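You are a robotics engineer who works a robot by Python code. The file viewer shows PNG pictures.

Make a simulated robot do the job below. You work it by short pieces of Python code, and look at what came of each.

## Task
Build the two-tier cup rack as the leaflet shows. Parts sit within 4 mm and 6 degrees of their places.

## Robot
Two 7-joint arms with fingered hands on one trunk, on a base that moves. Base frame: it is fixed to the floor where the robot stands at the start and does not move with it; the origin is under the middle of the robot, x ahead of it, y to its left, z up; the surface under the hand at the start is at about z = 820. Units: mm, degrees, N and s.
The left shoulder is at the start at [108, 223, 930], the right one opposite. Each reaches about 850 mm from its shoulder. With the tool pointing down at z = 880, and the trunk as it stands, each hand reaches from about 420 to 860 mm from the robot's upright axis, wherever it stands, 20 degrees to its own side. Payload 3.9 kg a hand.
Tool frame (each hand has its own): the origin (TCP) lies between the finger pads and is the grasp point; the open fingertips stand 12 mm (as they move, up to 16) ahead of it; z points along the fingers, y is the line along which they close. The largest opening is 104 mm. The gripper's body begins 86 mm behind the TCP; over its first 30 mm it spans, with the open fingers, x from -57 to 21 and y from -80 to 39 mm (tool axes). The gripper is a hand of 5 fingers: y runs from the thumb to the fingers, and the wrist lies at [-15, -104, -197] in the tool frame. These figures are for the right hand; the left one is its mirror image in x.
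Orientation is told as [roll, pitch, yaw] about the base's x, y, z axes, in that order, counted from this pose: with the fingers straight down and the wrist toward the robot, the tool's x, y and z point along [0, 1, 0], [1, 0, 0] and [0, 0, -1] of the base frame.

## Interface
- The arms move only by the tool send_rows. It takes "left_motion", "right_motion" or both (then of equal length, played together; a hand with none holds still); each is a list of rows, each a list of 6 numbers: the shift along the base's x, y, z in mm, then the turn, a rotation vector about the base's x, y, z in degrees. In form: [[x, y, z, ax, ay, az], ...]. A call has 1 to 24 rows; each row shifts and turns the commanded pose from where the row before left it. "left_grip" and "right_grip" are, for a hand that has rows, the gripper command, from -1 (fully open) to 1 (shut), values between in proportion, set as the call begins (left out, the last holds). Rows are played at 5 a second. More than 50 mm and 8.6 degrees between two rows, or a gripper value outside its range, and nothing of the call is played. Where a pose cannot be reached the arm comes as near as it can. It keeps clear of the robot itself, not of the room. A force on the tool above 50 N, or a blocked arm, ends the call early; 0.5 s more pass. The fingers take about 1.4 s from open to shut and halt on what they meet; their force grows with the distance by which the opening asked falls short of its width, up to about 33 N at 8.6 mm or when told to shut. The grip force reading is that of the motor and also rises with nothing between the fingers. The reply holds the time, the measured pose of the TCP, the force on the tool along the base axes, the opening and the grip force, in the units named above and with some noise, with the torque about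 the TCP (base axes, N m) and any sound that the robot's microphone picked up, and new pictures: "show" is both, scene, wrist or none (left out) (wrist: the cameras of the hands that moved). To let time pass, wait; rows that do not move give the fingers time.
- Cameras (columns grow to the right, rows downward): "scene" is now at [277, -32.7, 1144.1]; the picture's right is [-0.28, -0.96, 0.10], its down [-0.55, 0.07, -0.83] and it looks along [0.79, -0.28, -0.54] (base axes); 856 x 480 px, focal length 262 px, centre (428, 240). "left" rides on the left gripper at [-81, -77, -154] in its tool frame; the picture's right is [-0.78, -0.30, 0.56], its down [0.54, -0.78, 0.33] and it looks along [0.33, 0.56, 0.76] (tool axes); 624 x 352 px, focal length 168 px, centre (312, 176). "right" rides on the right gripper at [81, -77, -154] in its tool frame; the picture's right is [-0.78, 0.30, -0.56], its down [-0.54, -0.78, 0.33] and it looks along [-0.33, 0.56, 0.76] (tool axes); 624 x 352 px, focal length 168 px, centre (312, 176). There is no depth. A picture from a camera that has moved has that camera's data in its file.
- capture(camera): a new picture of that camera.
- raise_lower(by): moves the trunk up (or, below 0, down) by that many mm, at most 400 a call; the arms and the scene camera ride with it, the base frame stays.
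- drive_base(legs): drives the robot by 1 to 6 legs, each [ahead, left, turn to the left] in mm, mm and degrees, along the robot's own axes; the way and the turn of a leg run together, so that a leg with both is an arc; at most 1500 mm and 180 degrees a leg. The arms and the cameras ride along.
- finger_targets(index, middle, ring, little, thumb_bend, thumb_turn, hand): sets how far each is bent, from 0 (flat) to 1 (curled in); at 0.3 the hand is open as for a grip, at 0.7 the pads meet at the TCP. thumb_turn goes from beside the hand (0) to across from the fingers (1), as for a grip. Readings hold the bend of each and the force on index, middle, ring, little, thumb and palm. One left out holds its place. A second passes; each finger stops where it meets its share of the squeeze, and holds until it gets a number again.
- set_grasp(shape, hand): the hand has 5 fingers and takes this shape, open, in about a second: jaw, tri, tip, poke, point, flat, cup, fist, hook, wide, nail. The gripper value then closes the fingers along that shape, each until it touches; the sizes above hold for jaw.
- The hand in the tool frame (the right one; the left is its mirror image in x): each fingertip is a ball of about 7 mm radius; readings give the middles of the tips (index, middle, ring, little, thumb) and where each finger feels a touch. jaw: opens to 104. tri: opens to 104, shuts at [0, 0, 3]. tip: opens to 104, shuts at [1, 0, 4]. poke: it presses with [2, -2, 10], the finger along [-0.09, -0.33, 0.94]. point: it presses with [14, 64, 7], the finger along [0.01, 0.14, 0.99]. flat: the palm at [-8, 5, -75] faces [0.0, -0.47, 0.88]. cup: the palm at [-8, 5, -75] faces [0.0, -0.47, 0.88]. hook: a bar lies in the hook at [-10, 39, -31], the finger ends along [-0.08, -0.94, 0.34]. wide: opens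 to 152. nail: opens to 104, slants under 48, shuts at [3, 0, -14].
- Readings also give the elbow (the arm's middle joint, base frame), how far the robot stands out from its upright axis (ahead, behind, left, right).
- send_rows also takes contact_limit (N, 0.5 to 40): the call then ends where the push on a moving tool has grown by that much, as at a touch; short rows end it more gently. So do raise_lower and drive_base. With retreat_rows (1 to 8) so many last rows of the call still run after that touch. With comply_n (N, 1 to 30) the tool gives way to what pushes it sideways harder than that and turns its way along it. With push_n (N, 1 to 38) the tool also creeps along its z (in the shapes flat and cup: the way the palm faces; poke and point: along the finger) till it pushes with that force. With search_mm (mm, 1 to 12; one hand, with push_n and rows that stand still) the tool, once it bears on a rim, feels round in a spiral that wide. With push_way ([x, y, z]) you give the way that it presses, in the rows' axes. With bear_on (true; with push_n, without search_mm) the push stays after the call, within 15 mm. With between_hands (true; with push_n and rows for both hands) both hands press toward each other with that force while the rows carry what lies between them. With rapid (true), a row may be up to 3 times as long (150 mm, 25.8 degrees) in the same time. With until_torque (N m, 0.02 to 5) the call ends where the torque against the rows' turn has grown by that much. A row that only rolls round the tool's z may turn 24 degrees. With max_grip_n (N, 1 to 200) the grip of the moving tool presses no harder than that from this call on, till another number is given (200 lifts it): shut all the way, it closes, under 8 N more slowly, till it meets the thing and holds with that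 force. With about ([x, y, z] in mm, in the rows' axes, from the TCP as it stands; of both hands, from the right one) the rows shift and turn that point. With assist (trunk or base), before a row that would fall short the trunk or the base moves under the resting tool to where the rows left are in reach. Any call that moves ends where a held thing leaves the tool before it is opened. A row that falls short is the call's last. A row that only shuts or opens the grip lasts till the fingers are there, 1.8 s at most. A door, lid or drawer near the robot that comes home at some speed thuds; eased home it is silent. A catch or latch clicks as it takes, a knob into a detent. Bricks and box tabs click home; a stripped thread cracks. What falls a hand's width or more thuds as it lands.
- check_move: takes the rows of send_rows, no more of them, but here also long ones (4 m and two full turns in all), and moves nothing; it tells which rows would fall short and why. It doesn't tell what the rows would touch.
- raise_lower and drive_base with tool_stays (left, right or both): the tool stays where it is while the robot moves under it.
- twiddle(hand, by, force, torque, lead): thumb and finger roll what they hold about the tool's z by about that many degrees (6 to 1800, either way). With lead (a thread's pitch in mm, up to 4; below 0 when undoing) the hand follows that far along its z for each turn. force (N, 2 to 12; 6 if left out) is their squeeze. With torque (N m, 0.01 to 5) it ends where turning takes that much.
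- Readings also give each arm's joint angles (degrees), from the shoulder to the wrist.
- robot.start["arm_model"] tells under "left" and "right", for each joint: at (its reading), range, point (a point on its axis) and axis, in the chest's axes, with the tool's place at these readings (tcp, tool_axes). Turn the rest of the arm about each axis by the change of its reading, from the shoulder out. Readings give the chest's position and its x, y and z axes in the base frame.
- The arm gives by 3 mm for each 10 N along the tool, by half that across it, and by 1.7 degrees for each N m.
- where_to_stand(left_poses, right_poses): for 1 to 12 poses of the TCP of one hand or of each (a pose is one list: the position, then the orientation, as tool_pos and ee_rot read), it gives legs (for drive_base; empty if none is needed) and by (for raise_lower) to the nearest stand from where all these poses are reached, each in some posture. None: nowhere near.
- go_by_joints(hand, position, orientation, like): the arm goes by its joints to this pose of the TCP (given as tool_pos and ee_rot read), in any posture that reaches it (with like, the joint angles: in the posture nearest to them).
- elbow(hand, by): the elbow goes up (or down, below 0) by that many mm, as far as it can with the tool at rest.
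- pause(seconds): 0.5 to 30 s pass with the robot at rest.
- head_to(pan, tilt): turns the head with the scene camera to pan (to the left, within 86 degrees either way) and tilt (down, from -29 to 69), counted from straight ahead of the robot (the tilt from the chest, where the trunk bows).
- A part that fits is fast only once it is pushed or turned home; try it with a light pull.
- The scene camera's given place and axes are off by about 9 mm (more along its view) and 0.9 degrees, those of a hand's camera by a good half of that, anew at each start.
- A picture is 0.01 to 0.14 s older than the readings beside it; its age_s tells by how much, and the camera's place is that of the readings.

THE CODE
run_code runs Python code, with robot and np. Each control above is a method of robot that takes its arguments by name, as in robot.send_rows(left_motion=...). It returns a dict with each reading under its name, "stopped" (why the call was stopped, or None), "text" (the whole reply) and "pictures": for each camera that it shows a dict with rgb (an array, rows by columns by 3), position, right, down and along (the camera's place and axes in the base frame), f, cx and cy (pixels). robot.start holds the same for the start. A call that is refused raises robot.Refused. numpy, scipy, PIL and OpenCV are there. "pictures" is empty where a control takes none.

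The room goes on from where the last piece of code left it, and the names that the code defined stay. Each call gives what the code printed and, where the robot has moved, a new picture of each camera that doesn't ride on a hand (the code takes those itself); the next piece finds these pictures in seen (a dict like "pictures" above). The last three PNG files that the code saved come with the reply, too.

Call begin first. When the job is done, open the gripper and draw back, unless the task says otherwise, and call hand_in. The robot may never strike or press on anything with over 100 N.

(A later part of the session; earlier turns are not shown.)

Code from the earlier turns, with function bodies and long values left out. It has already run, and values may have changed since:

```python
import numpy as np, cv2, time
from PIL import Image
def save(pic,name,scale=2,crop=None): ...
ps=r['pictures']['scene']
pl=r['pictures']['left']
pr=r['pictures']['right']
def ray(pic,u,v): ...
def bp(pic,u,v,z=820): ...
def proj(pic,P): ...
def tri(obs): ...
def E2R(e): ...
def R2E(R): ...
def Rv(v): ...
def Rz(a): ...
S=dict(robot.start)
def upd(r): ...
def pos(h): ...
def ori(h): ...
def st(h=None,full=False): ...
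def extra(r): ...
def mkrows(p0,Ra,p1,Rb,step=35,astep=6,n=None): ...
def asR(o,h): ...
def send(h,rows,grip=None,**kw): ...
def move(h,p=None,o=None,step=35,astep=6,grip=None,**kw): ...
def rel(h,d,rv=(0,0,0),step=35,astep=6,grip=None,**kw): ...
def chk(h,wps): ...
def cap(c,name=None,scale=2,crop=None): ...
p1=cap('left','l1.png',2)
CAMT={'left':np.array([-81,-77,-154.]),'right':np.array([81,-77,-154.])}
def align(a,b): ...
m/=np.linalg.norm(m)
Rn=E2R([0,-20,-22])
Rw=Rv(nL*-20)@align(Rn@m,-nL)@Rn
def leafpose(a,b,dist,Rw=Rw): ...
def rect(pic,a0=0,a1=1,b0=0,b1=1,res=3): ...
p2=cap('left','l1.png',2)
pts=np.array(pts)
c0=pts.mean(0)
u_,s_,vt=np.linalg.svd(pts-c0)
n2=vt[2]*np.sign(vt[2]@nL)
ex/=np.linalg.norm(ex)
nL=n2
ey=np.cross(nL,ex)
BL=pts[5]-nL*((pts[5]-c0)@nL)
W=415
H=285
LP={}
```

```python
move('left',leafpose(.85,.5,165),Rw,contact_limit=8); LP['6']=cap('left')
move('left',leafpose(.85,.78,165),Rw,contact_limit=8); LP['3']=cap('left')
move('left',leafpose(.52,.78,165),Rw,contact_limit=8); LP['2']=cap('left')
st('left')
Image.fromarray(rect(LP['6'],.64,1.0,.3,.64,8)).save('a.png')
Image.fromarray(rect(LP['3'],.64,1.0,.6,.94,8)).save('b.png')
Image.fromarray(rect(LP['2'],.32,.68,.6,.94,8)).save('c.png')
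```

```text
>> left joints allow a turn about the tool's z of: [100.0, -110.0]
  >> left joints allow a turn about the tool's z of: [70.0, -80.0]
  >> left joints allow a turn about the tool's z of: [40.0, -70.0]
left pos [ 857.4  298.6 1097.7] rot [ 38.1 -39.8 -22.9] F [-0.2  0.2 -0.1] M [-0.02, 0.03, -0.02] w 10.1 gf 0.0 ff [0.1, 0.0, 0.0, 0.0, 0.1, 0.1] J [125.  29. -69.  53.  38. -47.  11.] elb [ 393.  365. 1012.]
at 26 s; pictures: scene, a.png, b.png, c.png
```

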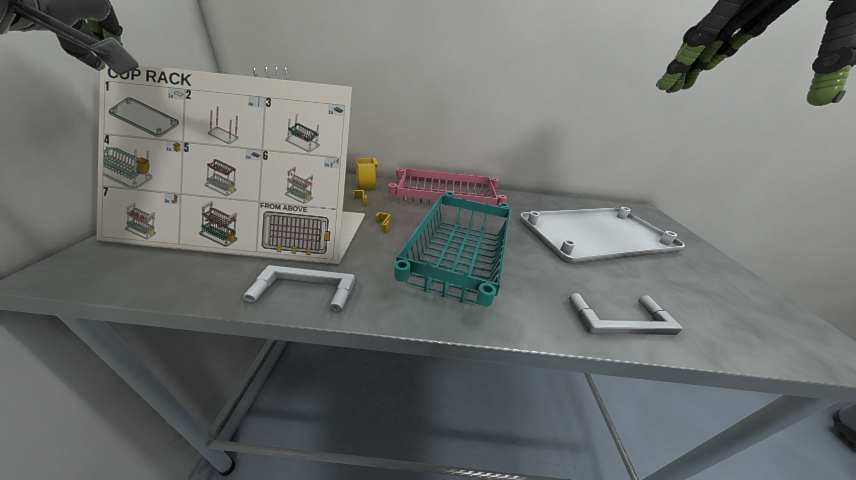

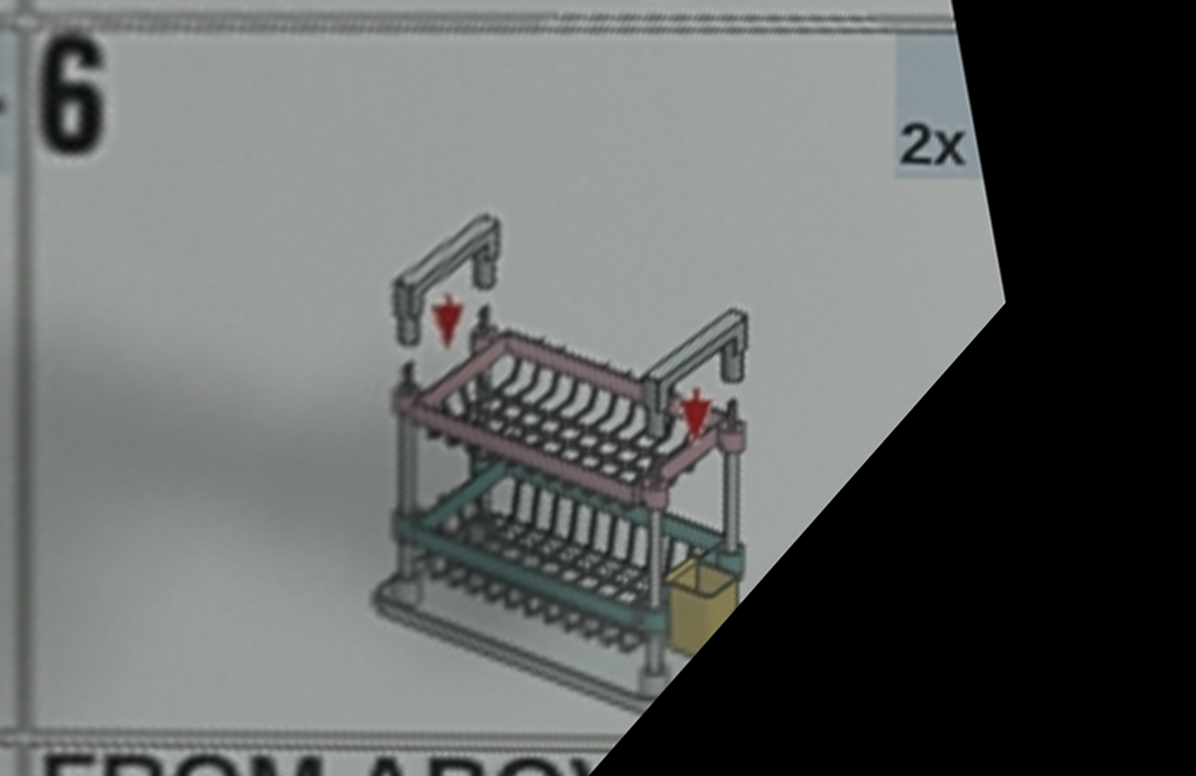

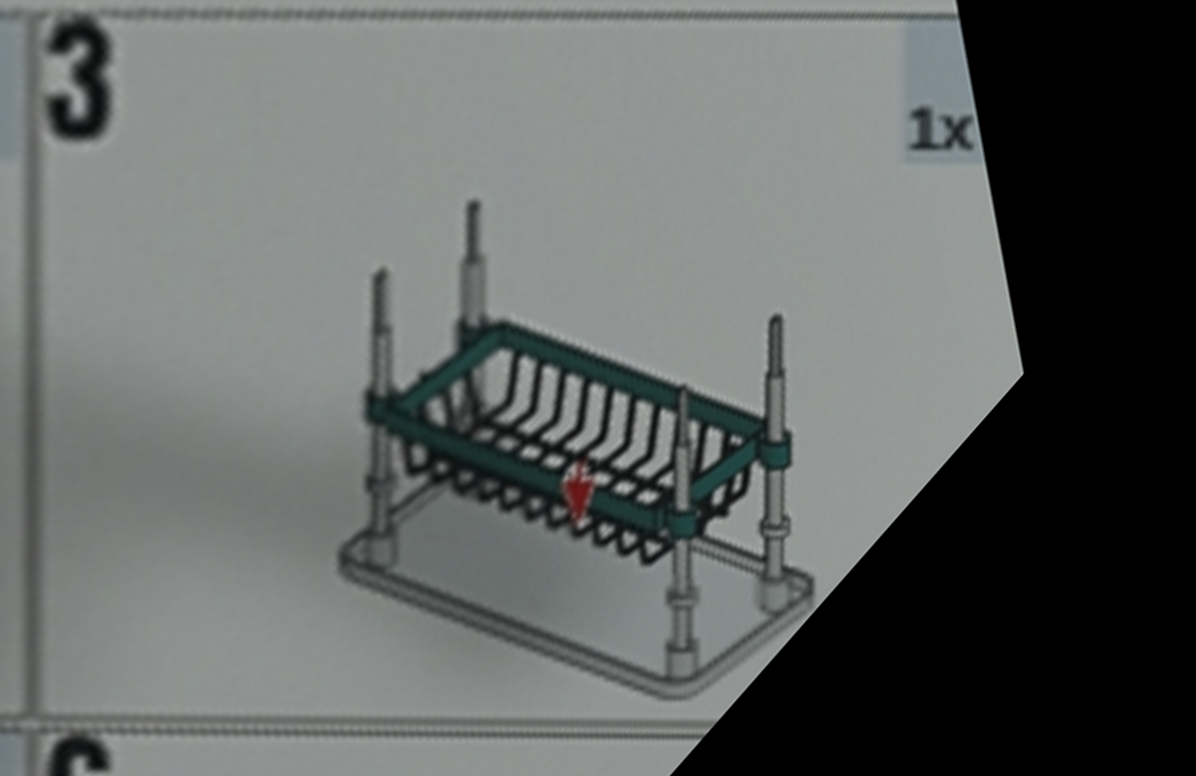

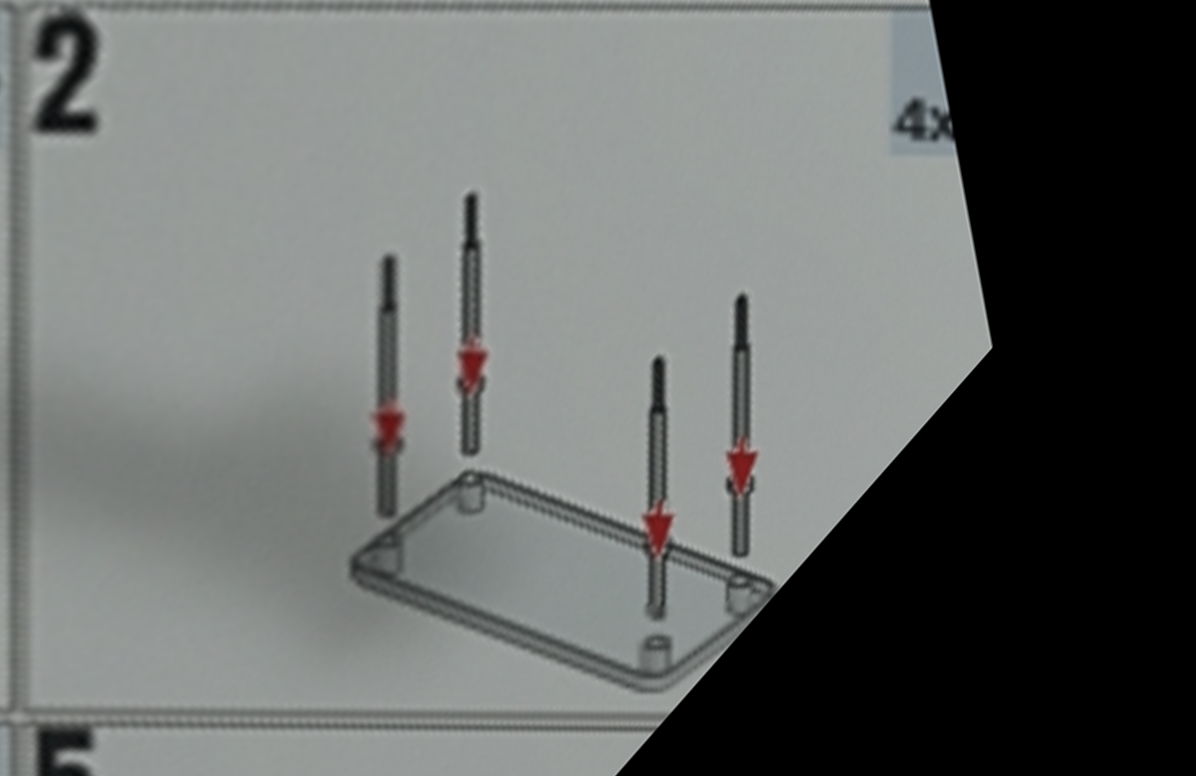

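```python
def vline(obs):
    # vertical line from several (pic,u,v)
    A=[];b=[]
    for pic,u,v in obs:
        o,d=ray(pic,u,v);n=np.array([-d[1],d[0]]);n/=np.linalg.norm(n);A.append(n);b.append(n@o[:2])
    A=np.array(A);b=np.array(b);x=np.linalg.lstsq(A,b,rcond=None)[0];return x,A@x-b
print(vline([(ps,203,20),(pl,330/2,62/2),(p1,300/2,118/2),(p2,400/2,160/2),(LP['top'],300/2,155/2)]))
for u,v in [(0,285),(60,258),(95,243),(0,305),(430,351),(855,390),(650,203),(855,360),(550,194),(380,178)]:
    print((u,v),bp(ps,u,v,828))
move('left',leafpose(.52,.5,170),Rw,contact_limit=8); LP['5']=cap('left','l1.png'); st('left')
Image.fromarray(rect(LP['5'],.0,.68,.3,.64,5)).save('a.png')
```

```text
(array([1210.2,  257.9]), array([ -8.5,  -7.2, -12. ,  20.2,   7.4]))
(0, 285) [701.3 445.3 828. ]
(60, 258) [760.6 419.1 828. ]
(95, 243) [801.5 398.6 828. ]
(0, 305) [657.3 414.  828. ]
(430, 351) [ 472.1 -125.2  828. ]
(855, 390) [ 285.9 -698.   828. ]
(650, 203) [  862.4 -1056.    828. ]
(855, 360) [ 313.1 -784.7  828. ]
(550, 194) [ 957.5 -700.8  828. ]
(380, 178) [1113.7 -141.8  828. ]
  >> left joints allow a turn about the tool's z of: [80.0, -110.0]
left pos [ 811.5  310.7 1031.7] rot [ 37.9 -40.  -22.9] F [0.3 0.1 0.7] M [0.02, 0.03, 0.01] w 10.1 gf 0.0 ff [0.0, 0.1, 0.0, 0.0, 0.0, 0.1] J [116.  42. -70.  78.  30. -52.  24.] elb [360. 426. 966.]
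at 30 s; pictures: scene, l1.png, a.png
```

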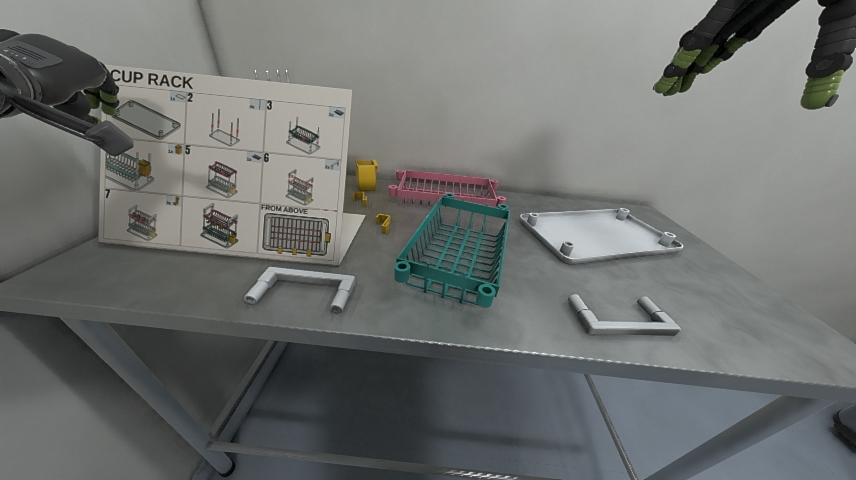

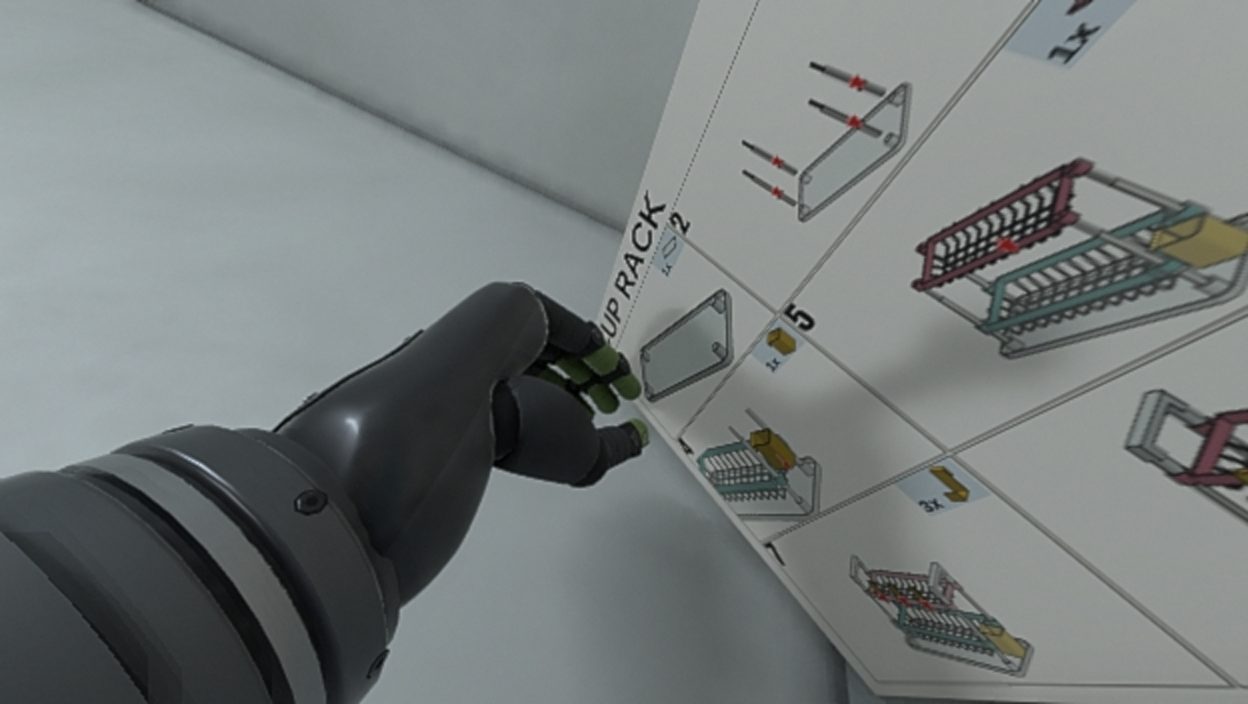

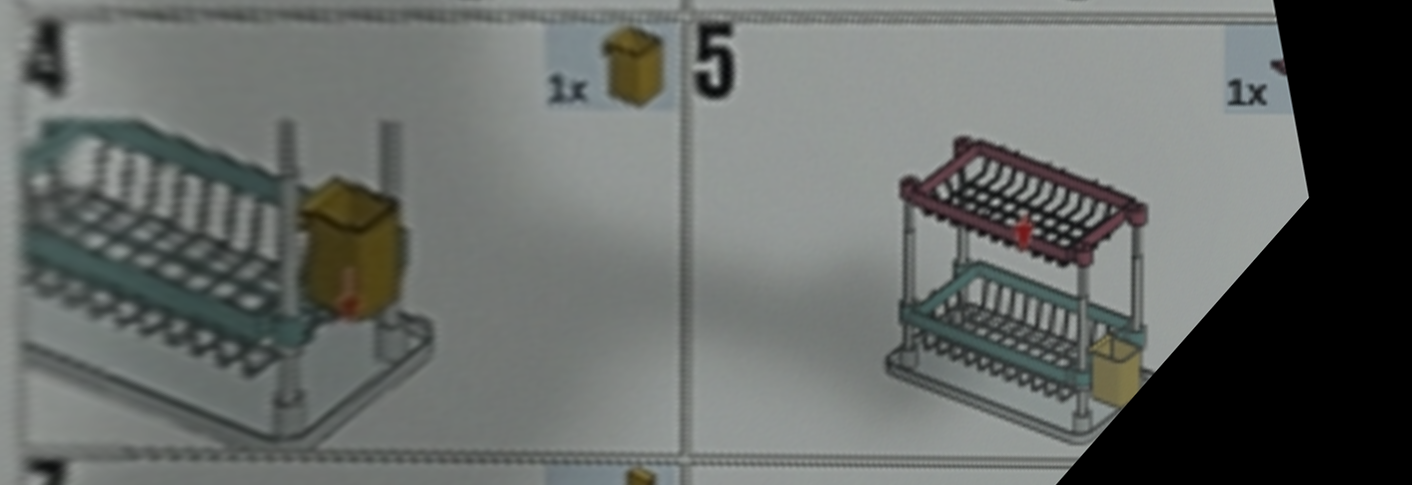

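```python
move('left',leafpose(.5,.3,165),Rw,contact_limit=8); LP['7']=cap('left'); st('left')
Image.fromarray(np.clip(rect(LP['7'],.0,.36,.0,.34,8)*1.5,0,255).astype(np.uint8)).save('a.png')
move('left',[640,200,1100],[15,-25,-22]); st('left')
```

```text
>> left joints allow a turn about the tool's z of: [110.0, -140.0]
left pos [789.8 328.5 979.2] rot [ 38.7 -39.3 -23.3] F [ 0.1 -1.2 -0.5] M [0.01, 0.01, 0.04] w 10.1 gf 0.0 ff [0.0, 0.1, 0.1, 0.0, 0.0, 0.1] J [110.  49. -69.  87.  25. -51.  28.] elb [340. 459. 936.]
  >> left joints allow a turn about the tool's z of: [100.0, -140.0]
left pos [ 642.2  199.5 1099.8] rot [ 14.9 -24.7 -22. ] F [-0.5  0.1 -0.1] M [0.02, -0.01, 0.0] w 10.1 gf 0.0 ff [0.0, 0.1, 0.0, 0.0, 0.0, 0.1] J [131.  41. -61.  92.  65. -85.  24.] elb [ 344.  425. 1032.]
at 34 s; pictures: scene, a.png
```

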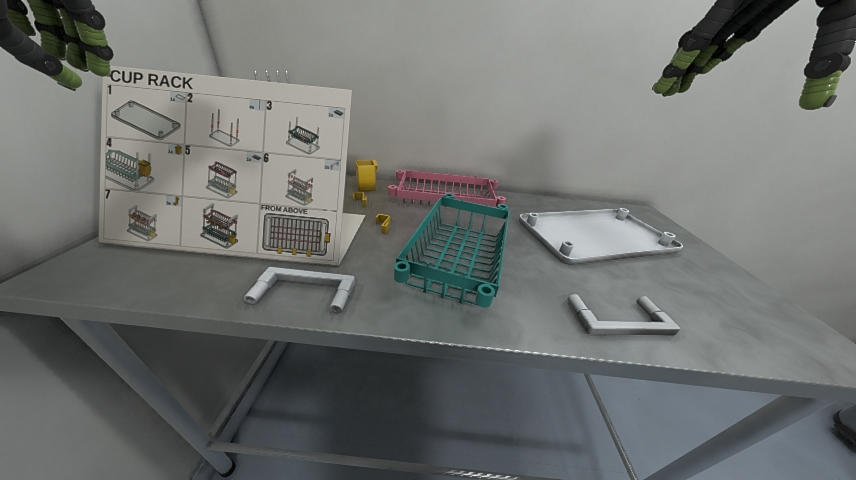

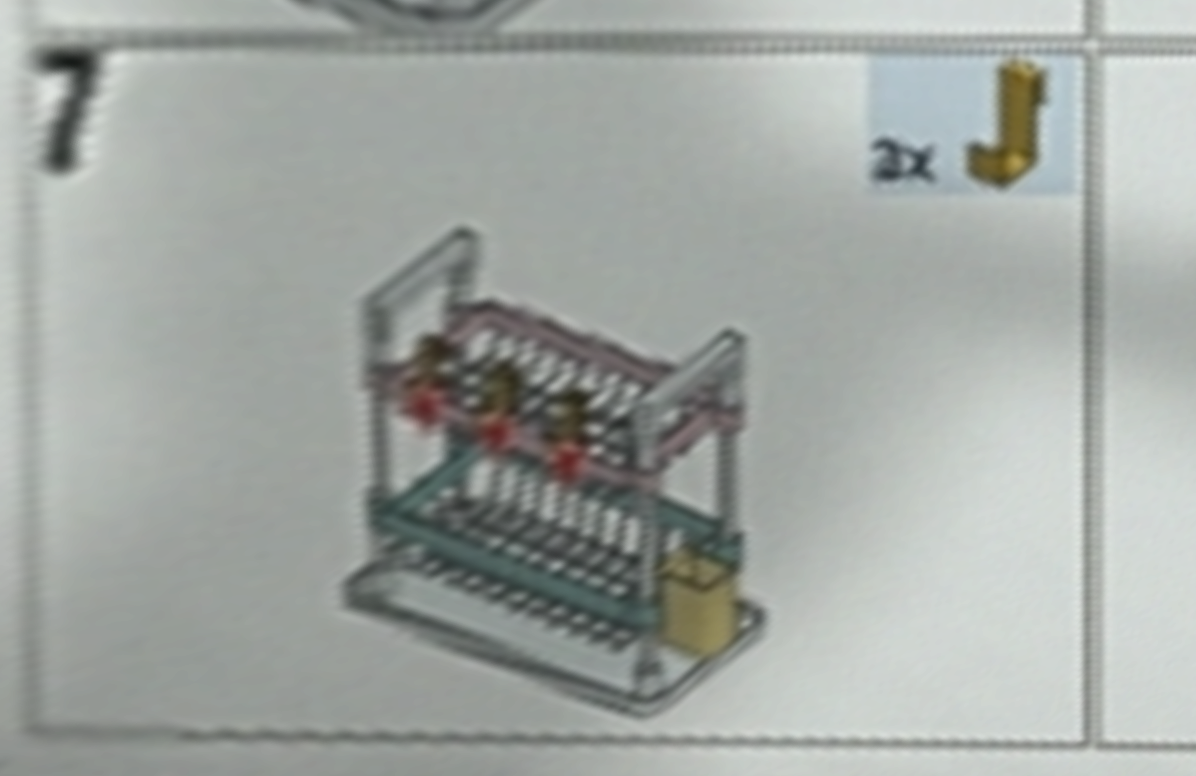

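```python
move('left',[560,150,1130],[0,0,-10])
r=upd(robot.raise_lower(by=200)); extra(r); st(); print(S['chest position'],S['chest axes'],S['trunk travel left (down, up)'],S['stands out'])
r=upd(robot.head_to(pan=-80,tilt=40)); pa=r['pictures']['scene']; save(pa,'a.png',1)
r=upd(robot.head_to(pan=0,tilt=69)); pb=r['pictures']['scene']; save(pb,'b.png',1)
r=upd(robot.head_to(pan=70,tilt=40)); pc=r['pictures']['scene']; save(pc,'c.png',1)
r=upd(robot.head_to(pan=-18,tilt=30)); pd=r['pictures']['scene']
print({k:v for k,v in pd.items() if k!='rgb'})
```

```text
>> left joints allow a turn about the tool's z of: [80.0, -70.0]
left pos [ 560.4  150.4 1328.3] rot [ 0.1 -0.3 -9.9] F [-0.9 -0.1  0.1] M [0.01, -0.03, -0.04] w 10.1 gf 0.1 ff [0.1, 0.0, 0.0, 0.1, 0.0, 0.0] J [ 114.   16.  -44.   58.   58. -111.   22.] elb [ 317.  300. 1283.]
right pos [ 474.2 -385.2 1334.1] rot [0.1 0.  0. ] F [ 0.2 -1.1  0.2] M [0.0, 0.03, 0.02] w 103.8 gf 0.1 ff [0.0, 0.0, 0.0, 0.1, 0.0, 0.1] J [ 127.   51.  -65.   70. -100.  110. -163.] elb [ 204. -467. 1288.]
[-12.0, -1.2, 1157.9] [[0.9985, 0.0001, -0.0543], [0.0, 1.0, 0.0012], [0.0543, -0.0012, 0.9985]] [-275.0, 116.0] [615.0, 382.0, 378.0, 539.0]
{'position': array([ 115.8,  -32.7, 1381.4]), 'right': array([-0.3, -1. ,  0. ]), 'down': array([-0.5,  0.2, -0.8]), 'along': array([ 0.8, -0.3, -0.5]), 'f': 261.8, 'cx': 428.0, 'cy': 240.0, 'age_s': 0.04}
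at 46 s; pictures: scene, a.png, b.png, c.png
```

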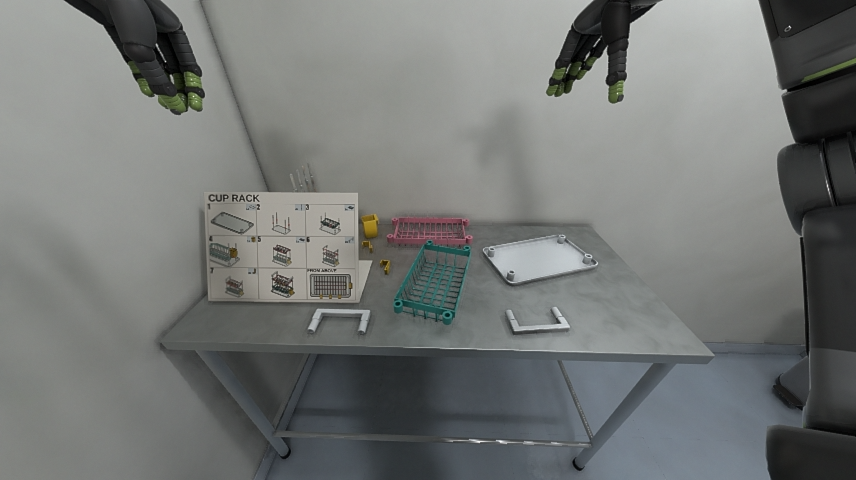

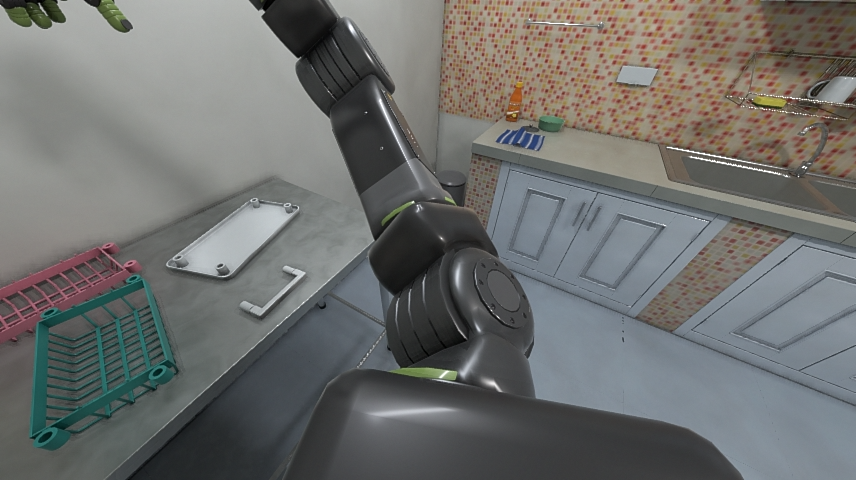

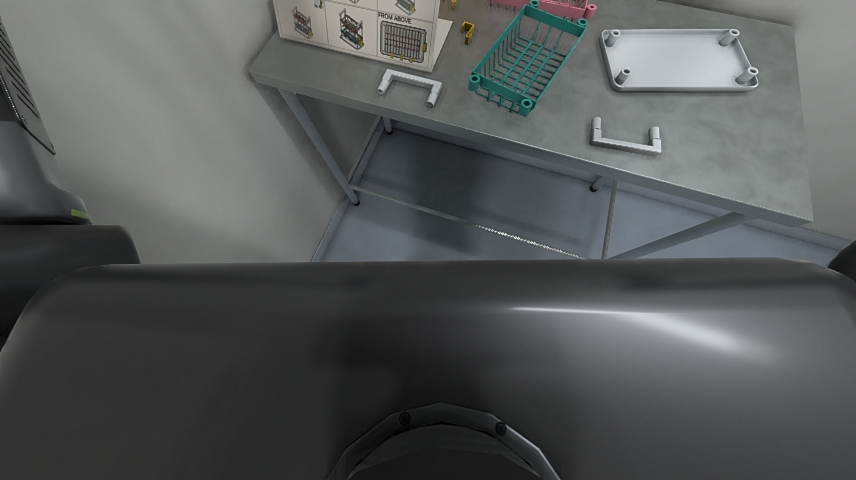

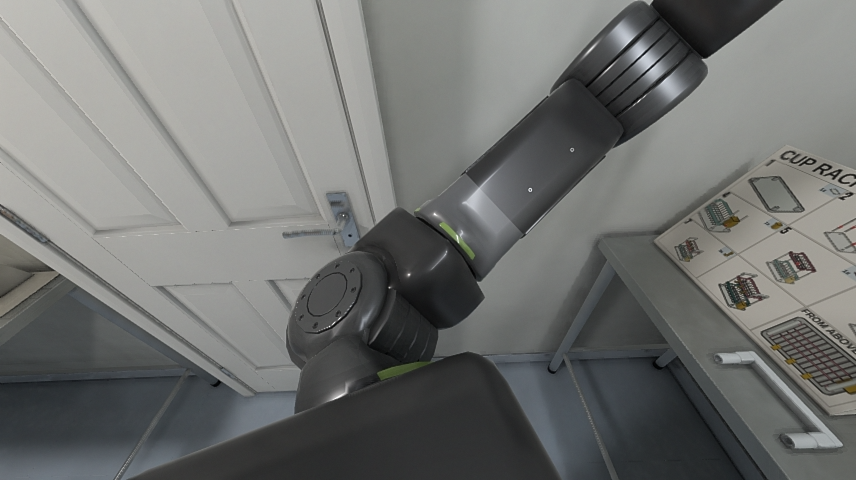

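```python
TH=-18.5
Q=Rz(TH)
def T(p): return Q.T@np.asarray(p,float)
def tpic(p,cam):
    q=dict(p)
    if q.get('tf'): return q
    for k in('position','right','down','along'): q[k]=T(p[k])
    q['tf']=True;q['cam']=cam
    return q
def pos(h): return T(S[h+'_tool_pos'])
def ori(h): return Q.T@E2R(S[h+'_ee_rot'])
def frc(h): return T(S[h+'_force'])
def mom(h): return T(S[h+'_moment'])
def basepose():
    x,y,hd=S['robot x, y, heading'];p=T([x,y,0]);return np.array([p[0],p[1],hd-TH])
def st(h=None,full=False):
    for hh in ([h] if h else ['left','right']):
        print(hh,'pos',pos(hh),'rot',R2E(ori(hh)),'F',frc(hh),'M',[round(x,2) for x in mom(hh)],'w',S[hh+'_grip_width'],'gf',S[hh+'_finger_force'],'ff',S[hh+'_finger forces'],'J',np.array(S[hh+'_joint angles']).round(0),'elb',T(S[hh+'_elbow']).round(0))
        if full: print('   tips',S[hh+'_fingertips'],'bend',S[hh+'_bend'],[ (k,v) for k,v in LAST.items() if k.startswith(hh) and 'touch' in k])
def brow(x):
    x=np.asarray(x,float);return [float(v) for v in np.r_[Q@x[:3],Q@x[3:]]]
LAST={}
def upd(r):
    global LAST
    LAST=r
    for k,v in r.items():
        if k!='pictures': S[k]=v
    return r
def extra(r):
    known=('time_s','left_','right_','trunk travel','robot x','stands out','chest ','head pan','left joints allow','right joints allow')
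    ls=[l for l in r['text'].split('\n') if l and not l.startswith(known)]
    if ls: print('  >>',' | '.join(ls))
def send(h,rows,grip=None,**kw):
    r=None
    for k in('about','push_way'):
        if k in kw: kw[k]=[float(v) for v in Q@np.asarray(kw[k],float)]
    for i in range(0,len(rows),24):
        a={h+'_motion':[brow(x) for x in rows[i:i+24]]}
        if grip is not None: a[h+'_grip']=float(grip)
        r=upd(robot.send_rows(**a,**kw)); extra(r)
        if r['stopped']: print('STOP',r['stopped']); break
    return r
def chk(h,wps):
    rows=[];p0=pos(h);Ra=ori(h)
    for p,o in wps:
        Rb=asR(o,h); rows+=mkrows(p0,Ra,p,Rb,n=1); p0=np.asarray(p,float);Ra=Rb
    r=robot.check_move(**{h+'_motion':[brow(x) for x in rows]}); print(r['text'].split('\n'+h+' fingertips')[0]); return r
PICS=[]
def cap(c,name=None,scale=2,crop=None):
    p=tpic(robot.capture(camera=c)['pictures'][c],c)
    if c!='scene': p['tp']=pos(c);p['tR']=ori(c)
    p['base']=basepose();p['id']=len(PICS);PICS.append(p)
    if name: save(p,name,scale,crop)
    return p
def drive_to(x,y,hd=0,**kw):
    b=basepose();d=Rz(-b[2])@np.array([x-b[0],y-b[1],0])
    legs=[]
    if np.linalg.norm(d)>2: legs.append([float(d[0]),float(d[1]),0.])
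    if abs(hd-b[2])>0.3: legs.append([0.,0.,float(hd-b[2])])
    if legs:
        r=upd(robot.drive_base(legs=legs,**kw));extra(r)
        if r['stopped']: print('STOP',r['stopped'])
    print('base',basepose())
def lift(by,**kw):
    r=upd(robot.raise_lower(by=by,**kw));extra(r);print('chest',T(S['chest position']),S['trunk travel left (down, up)'],r['stopped'])
def head(pan,tilt): upd(robot.head_to(pan=pan,tilt=tilt))
def toBase(p,o):
    R=o if np.shape(o)==(3,3) else E2R(o)
    return [float(v) for v in Q@np.asarray(p,float)],[float(v) for v in R2E(Q@R)]
old=[tpic(p,'left') for p in [pl,p1,p2]+list(LP.values())]+[tpic(pr,'right')]+[tpic(p,'scene') for p in (ps,pa,pb,pc,pd)]
for p in old: p['base']=np.array([0,0,18.5]);p['id']=len(PICS);PICS.append(p)
r=upd(robot.drive_base(legs=[[0,0,-18.5]]));extra(r)
drive_to(70,-60,0)
head(0,38); st()
```

```text
base [ 72.5 -60.9   0.1]
left pos [ 631.1   90.8 1330.3] rot [ 0.1 -0.1 -9.7] F [-1.1 -0.6 -0.6] M [np.float64(0.03), np.float64(0.01), np.float64(0.01)] w 10.1 gf 0.0 ff [0.0, 0.0, 0.1, 0.0, 0.1, 0.0] J [ 114.   16.  -44.   58.   58. -111.   22.] elb [ 390.  239. 1283.]
right pos [ 546.7 -446.3 1333.7] rot [0.1 0.2 0.3] F [ 0.4  0.7 -0.3] M [np.float64(-0.03), np.float64(-0.01), np.float64(0.01)] w 103.7 gf 0.0 ff [0.0, 0.0, 0.0, 0.0, 0.1, 0.0] J [ 127.   51.  -66.   70. -100.  110. -163.] elb [ 276. -523. 1288.]
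at 51 s; pictures: scene
```

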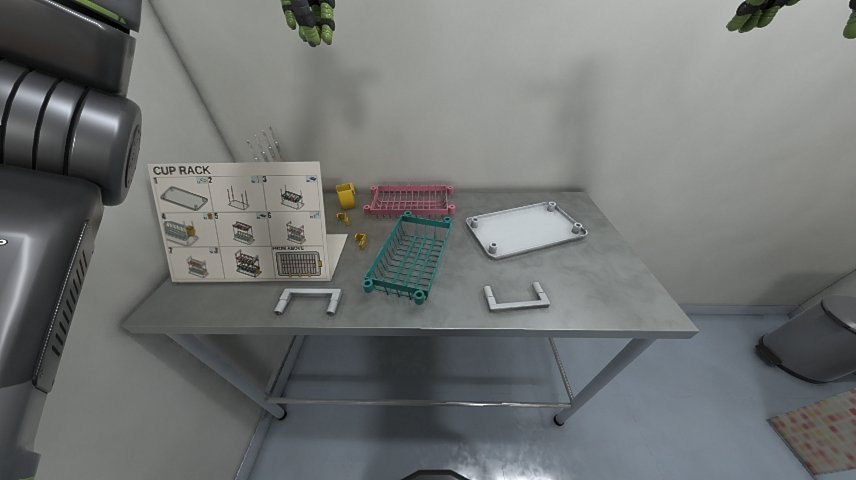

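```python
def st(h=None,full=False):
    for hh in ([h] if h else ['left','right']):
        print(hh,'pos',pos(hh),'rot',R2E(ori(hh)),'F',frc(hh),'M',[round(float(x),2) for x in mom(hh)],'w',S[hh+'_grip_width'],'gf',S[hh+'_finger_force'],'ff',S[hh+'_finger forces'],'J',np.array(S[hh+'_joint angles']).round(0),'elb',T(S[hh+'_elbow']).round(0))
        if full: print('   tips',S[hh+'_fingertips'],'bend',S[hh+'_bend'],[ (k,v) for k,v in LAST.items() if k.startswith(hh) and 'touch' in k])
s1=cap('scene')
chk('left',[([780,280,1250],[0,-15,0])])
move('left',[780,280,1250],[0,-15,0]); a=cap('left','a.png');print(a['id'])
move('right',[700,-450,1150],[0,0,0],grip=0.8); b=cap('right','b.png');print(b['id'])
st()
```

```text
every row is in reach
17
18
left pos [ 778.8  277.7 1249.7] rot [  0.3 -15.2  -0.3] F [ 0.1 -0.5  0. ] M [-0.01, 0.03, -0.02] w 10.1 gf 0.0 ff [0.0, 0.0, 0.0, 0.1, 0.0, 0.0] J [104.  27. -43.  42.  48. -78.   4.] elb [ 383.  299. 1229.]
right pos [ 698.4 -451.1 1148.6] rot [ 0.1 -0.2 -0.2] F [-0.3 -0.3 -0.1] M [-0.02, 0.03, 0.0] w 10.6 gf 0.1 ff [0.0, 0.0, 0.1, 0.1, 0.0, 0.0] J [ 104.   48.  -72.   63. -104.   81. -166.] elb [ 323. -515. 1214.]
at 56 s; pictures: scene, a.png, b.png
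```

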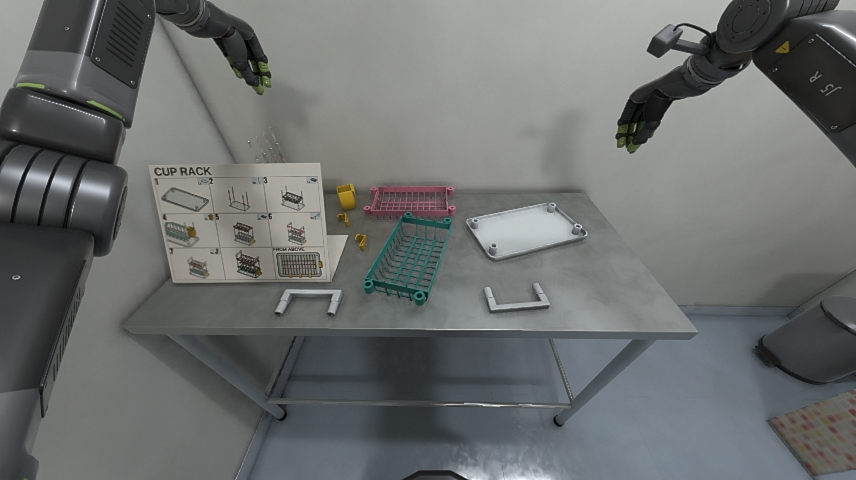

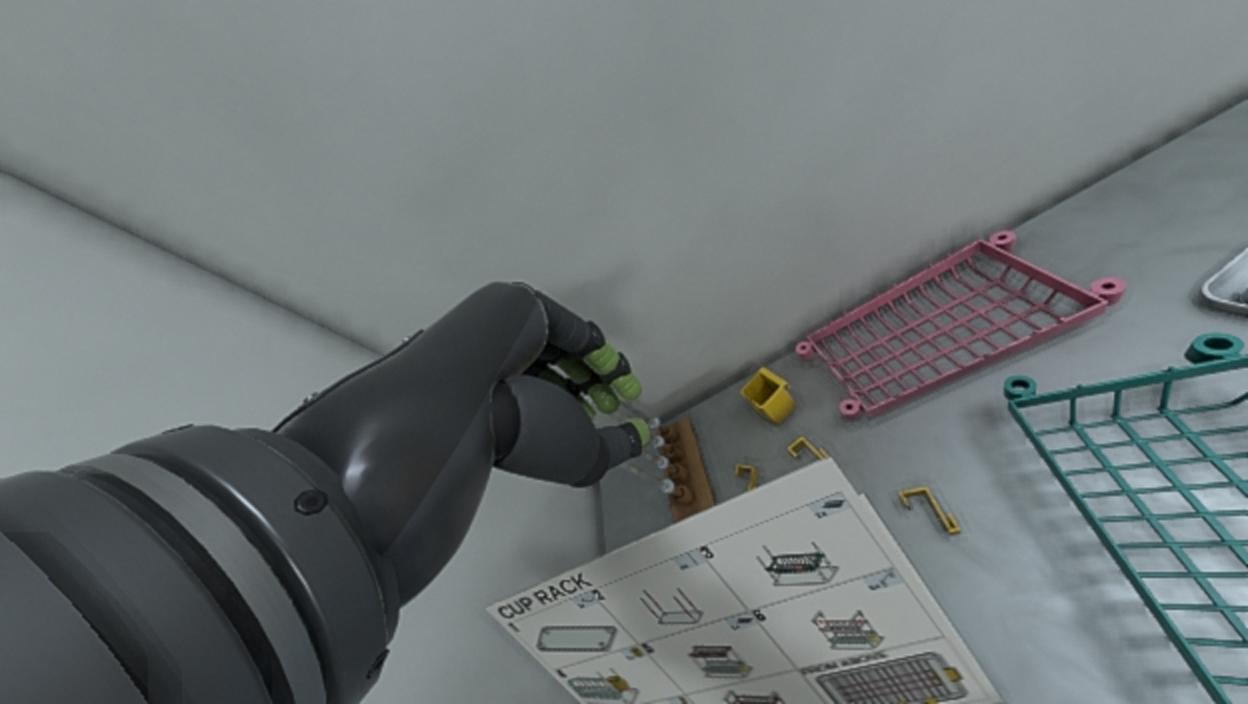

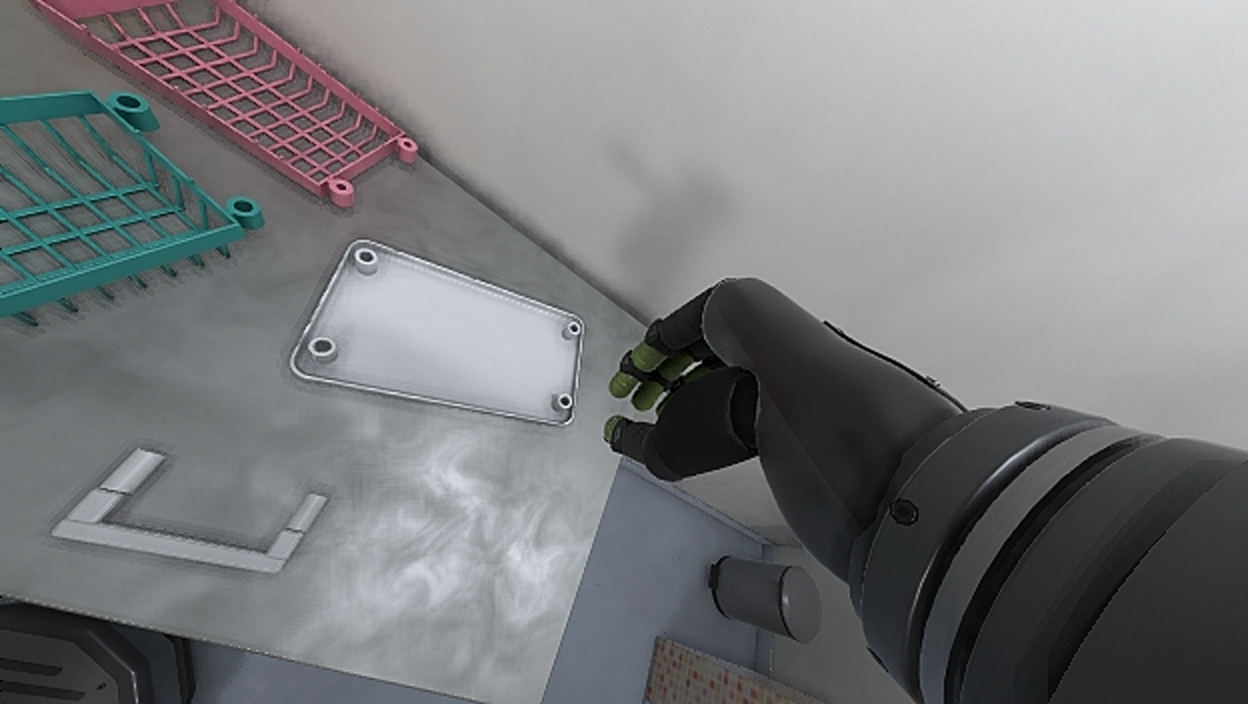

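```python
ids=[]
move('left',[650,230,1250],[0,-10,0]); ids.append(cap('left')['id'])
for p,o in [([720,-400,1080],[0,-10,0]),([760,-330,1080],[0,-10,30]),([760,-250,1100],[0,-15,60]),([700,-480,1050],[-20,-20,10]),([680,-380,1050],[20,-20,10]),([640,-520,1050],[0,-15,-25]),([780,-470,1020],[0,-15,15])]:
    move('right',p,o); ids.append(cap('right')['id']); print(pos('right'),R2E(ori('right')))
move('right',[600,-500,1200],[0,-10,0]); ids.append(cap('right')['id'])
for p,o in [([720,60,1150],[0,-10,0]),([720,-30,1100],[0,-10,-30]),([740,-120,1100],[0,-15,-60]),([680,0,1100],[20,-20,-10]),([680,-50,1100],[-20,-20,-10]),([640,60,1120],[0,-15,20]),([740,-180,1060],[0,-15,-30])]:
    move('left',p,o); ids.append(cap('left')['id']); print(pos('left'),R2E(ori('left')))
move('left',[620,150,1230],[0,-10,0]); ids.append(cap('left')['id'])
for pn,tl in [(-25,35),(20,40),(0,20),(-10,50),(0,38)]:
    head(pn,tl); ids.append(cap('scene')['id'])
print(ids)
def sheet(ims,name,cols=3):
    h=max(i.shape[0] for i in ims);w=max(i.shape[1] for i in ims)
    rows=(len(ims)+cols-1)//cols
    o=np.zeros((rows*h,cols*w,3),np.uint8)
    for k,i in enumerate(ims): o[k//cols*h:k//cols*h+i.shape[0],k%cols*w:k%cols*w+i.shape[1]]=i
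    Image.fromarray(o).save(name)
sheet([PICS[i]['rgb'] for i in ids if PICS[i]['cam']=='right'],'a.png')
sheet([PICS[i]['rgb'] for i in ids if PICS[i]['cam']=='left'],'b.png')
```

```text
[ 719.6 -399.6 1081.4] [-0.2 -9.6 -0.3]
  >> right hand out of reach, approached as far as the arm can: row 4 (row 4: joint 7 at its end (1 is at the shoulder); short by 11.0 mm and 4.0 degrees)
[ 743.3 -363.2 1080.9] [-0.2 -9.9 16. ]
  >> right hand out of reach, approached as far as the arm can: row 1 (row 1: joint 7 at its end (1 is at the shoulder); short by 14.0 mm and 5.0 degrees)
[ 742.8 -362.3 1082.3] [ -0.2 -10.   16. ]
[ 698.8 -480.7 1050.3] [-20.  -20.3  10.3]
[ 681.6 -379.7 1049.8] [ 20.3 -19.7  10.2]
[ 638.2 -520.9 1049.5] [ -0.1 -15.2 -25.1]
  >> right hand out of reach, approached as far as the arm can: row 6 (row 6: joint 7 at its end (1 is at the shoulder); short by 14.0 mm and 4.0 degrees)
[ 747.  -479.6 1025.8] [ -0.1 -15.3   5.6]
[ 718.4   60.7 1148.1] [  0.1 -10.1   0.1]
[ 719.3  -32.6 1101.2] [ -0.1  -9.9 -30. ]
[ 742.1 -120.1 1099.6] [  0.1 -15.  -60.1]
[ 679.3    2.7 1099.9] [ 20.1 -20.1 -10.2]
[ 678.8  -50.5 1099.5] [-20.1 -19.6  -9.8]
[ 639.3   59.2 1121.6] [  0.2 -15.5  19.8]
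[ 740.3 -179.8 1057.5] [  0.  -14.7 -30.2]
[19, 20, 21, 22, 23, 24, 25, 26, 27, 28, 29, 30, 31, 32, 33, 34, 35, 36, 37, 38, 39, 40]
at 92 s; pictures: scene, a.png, b.png
```

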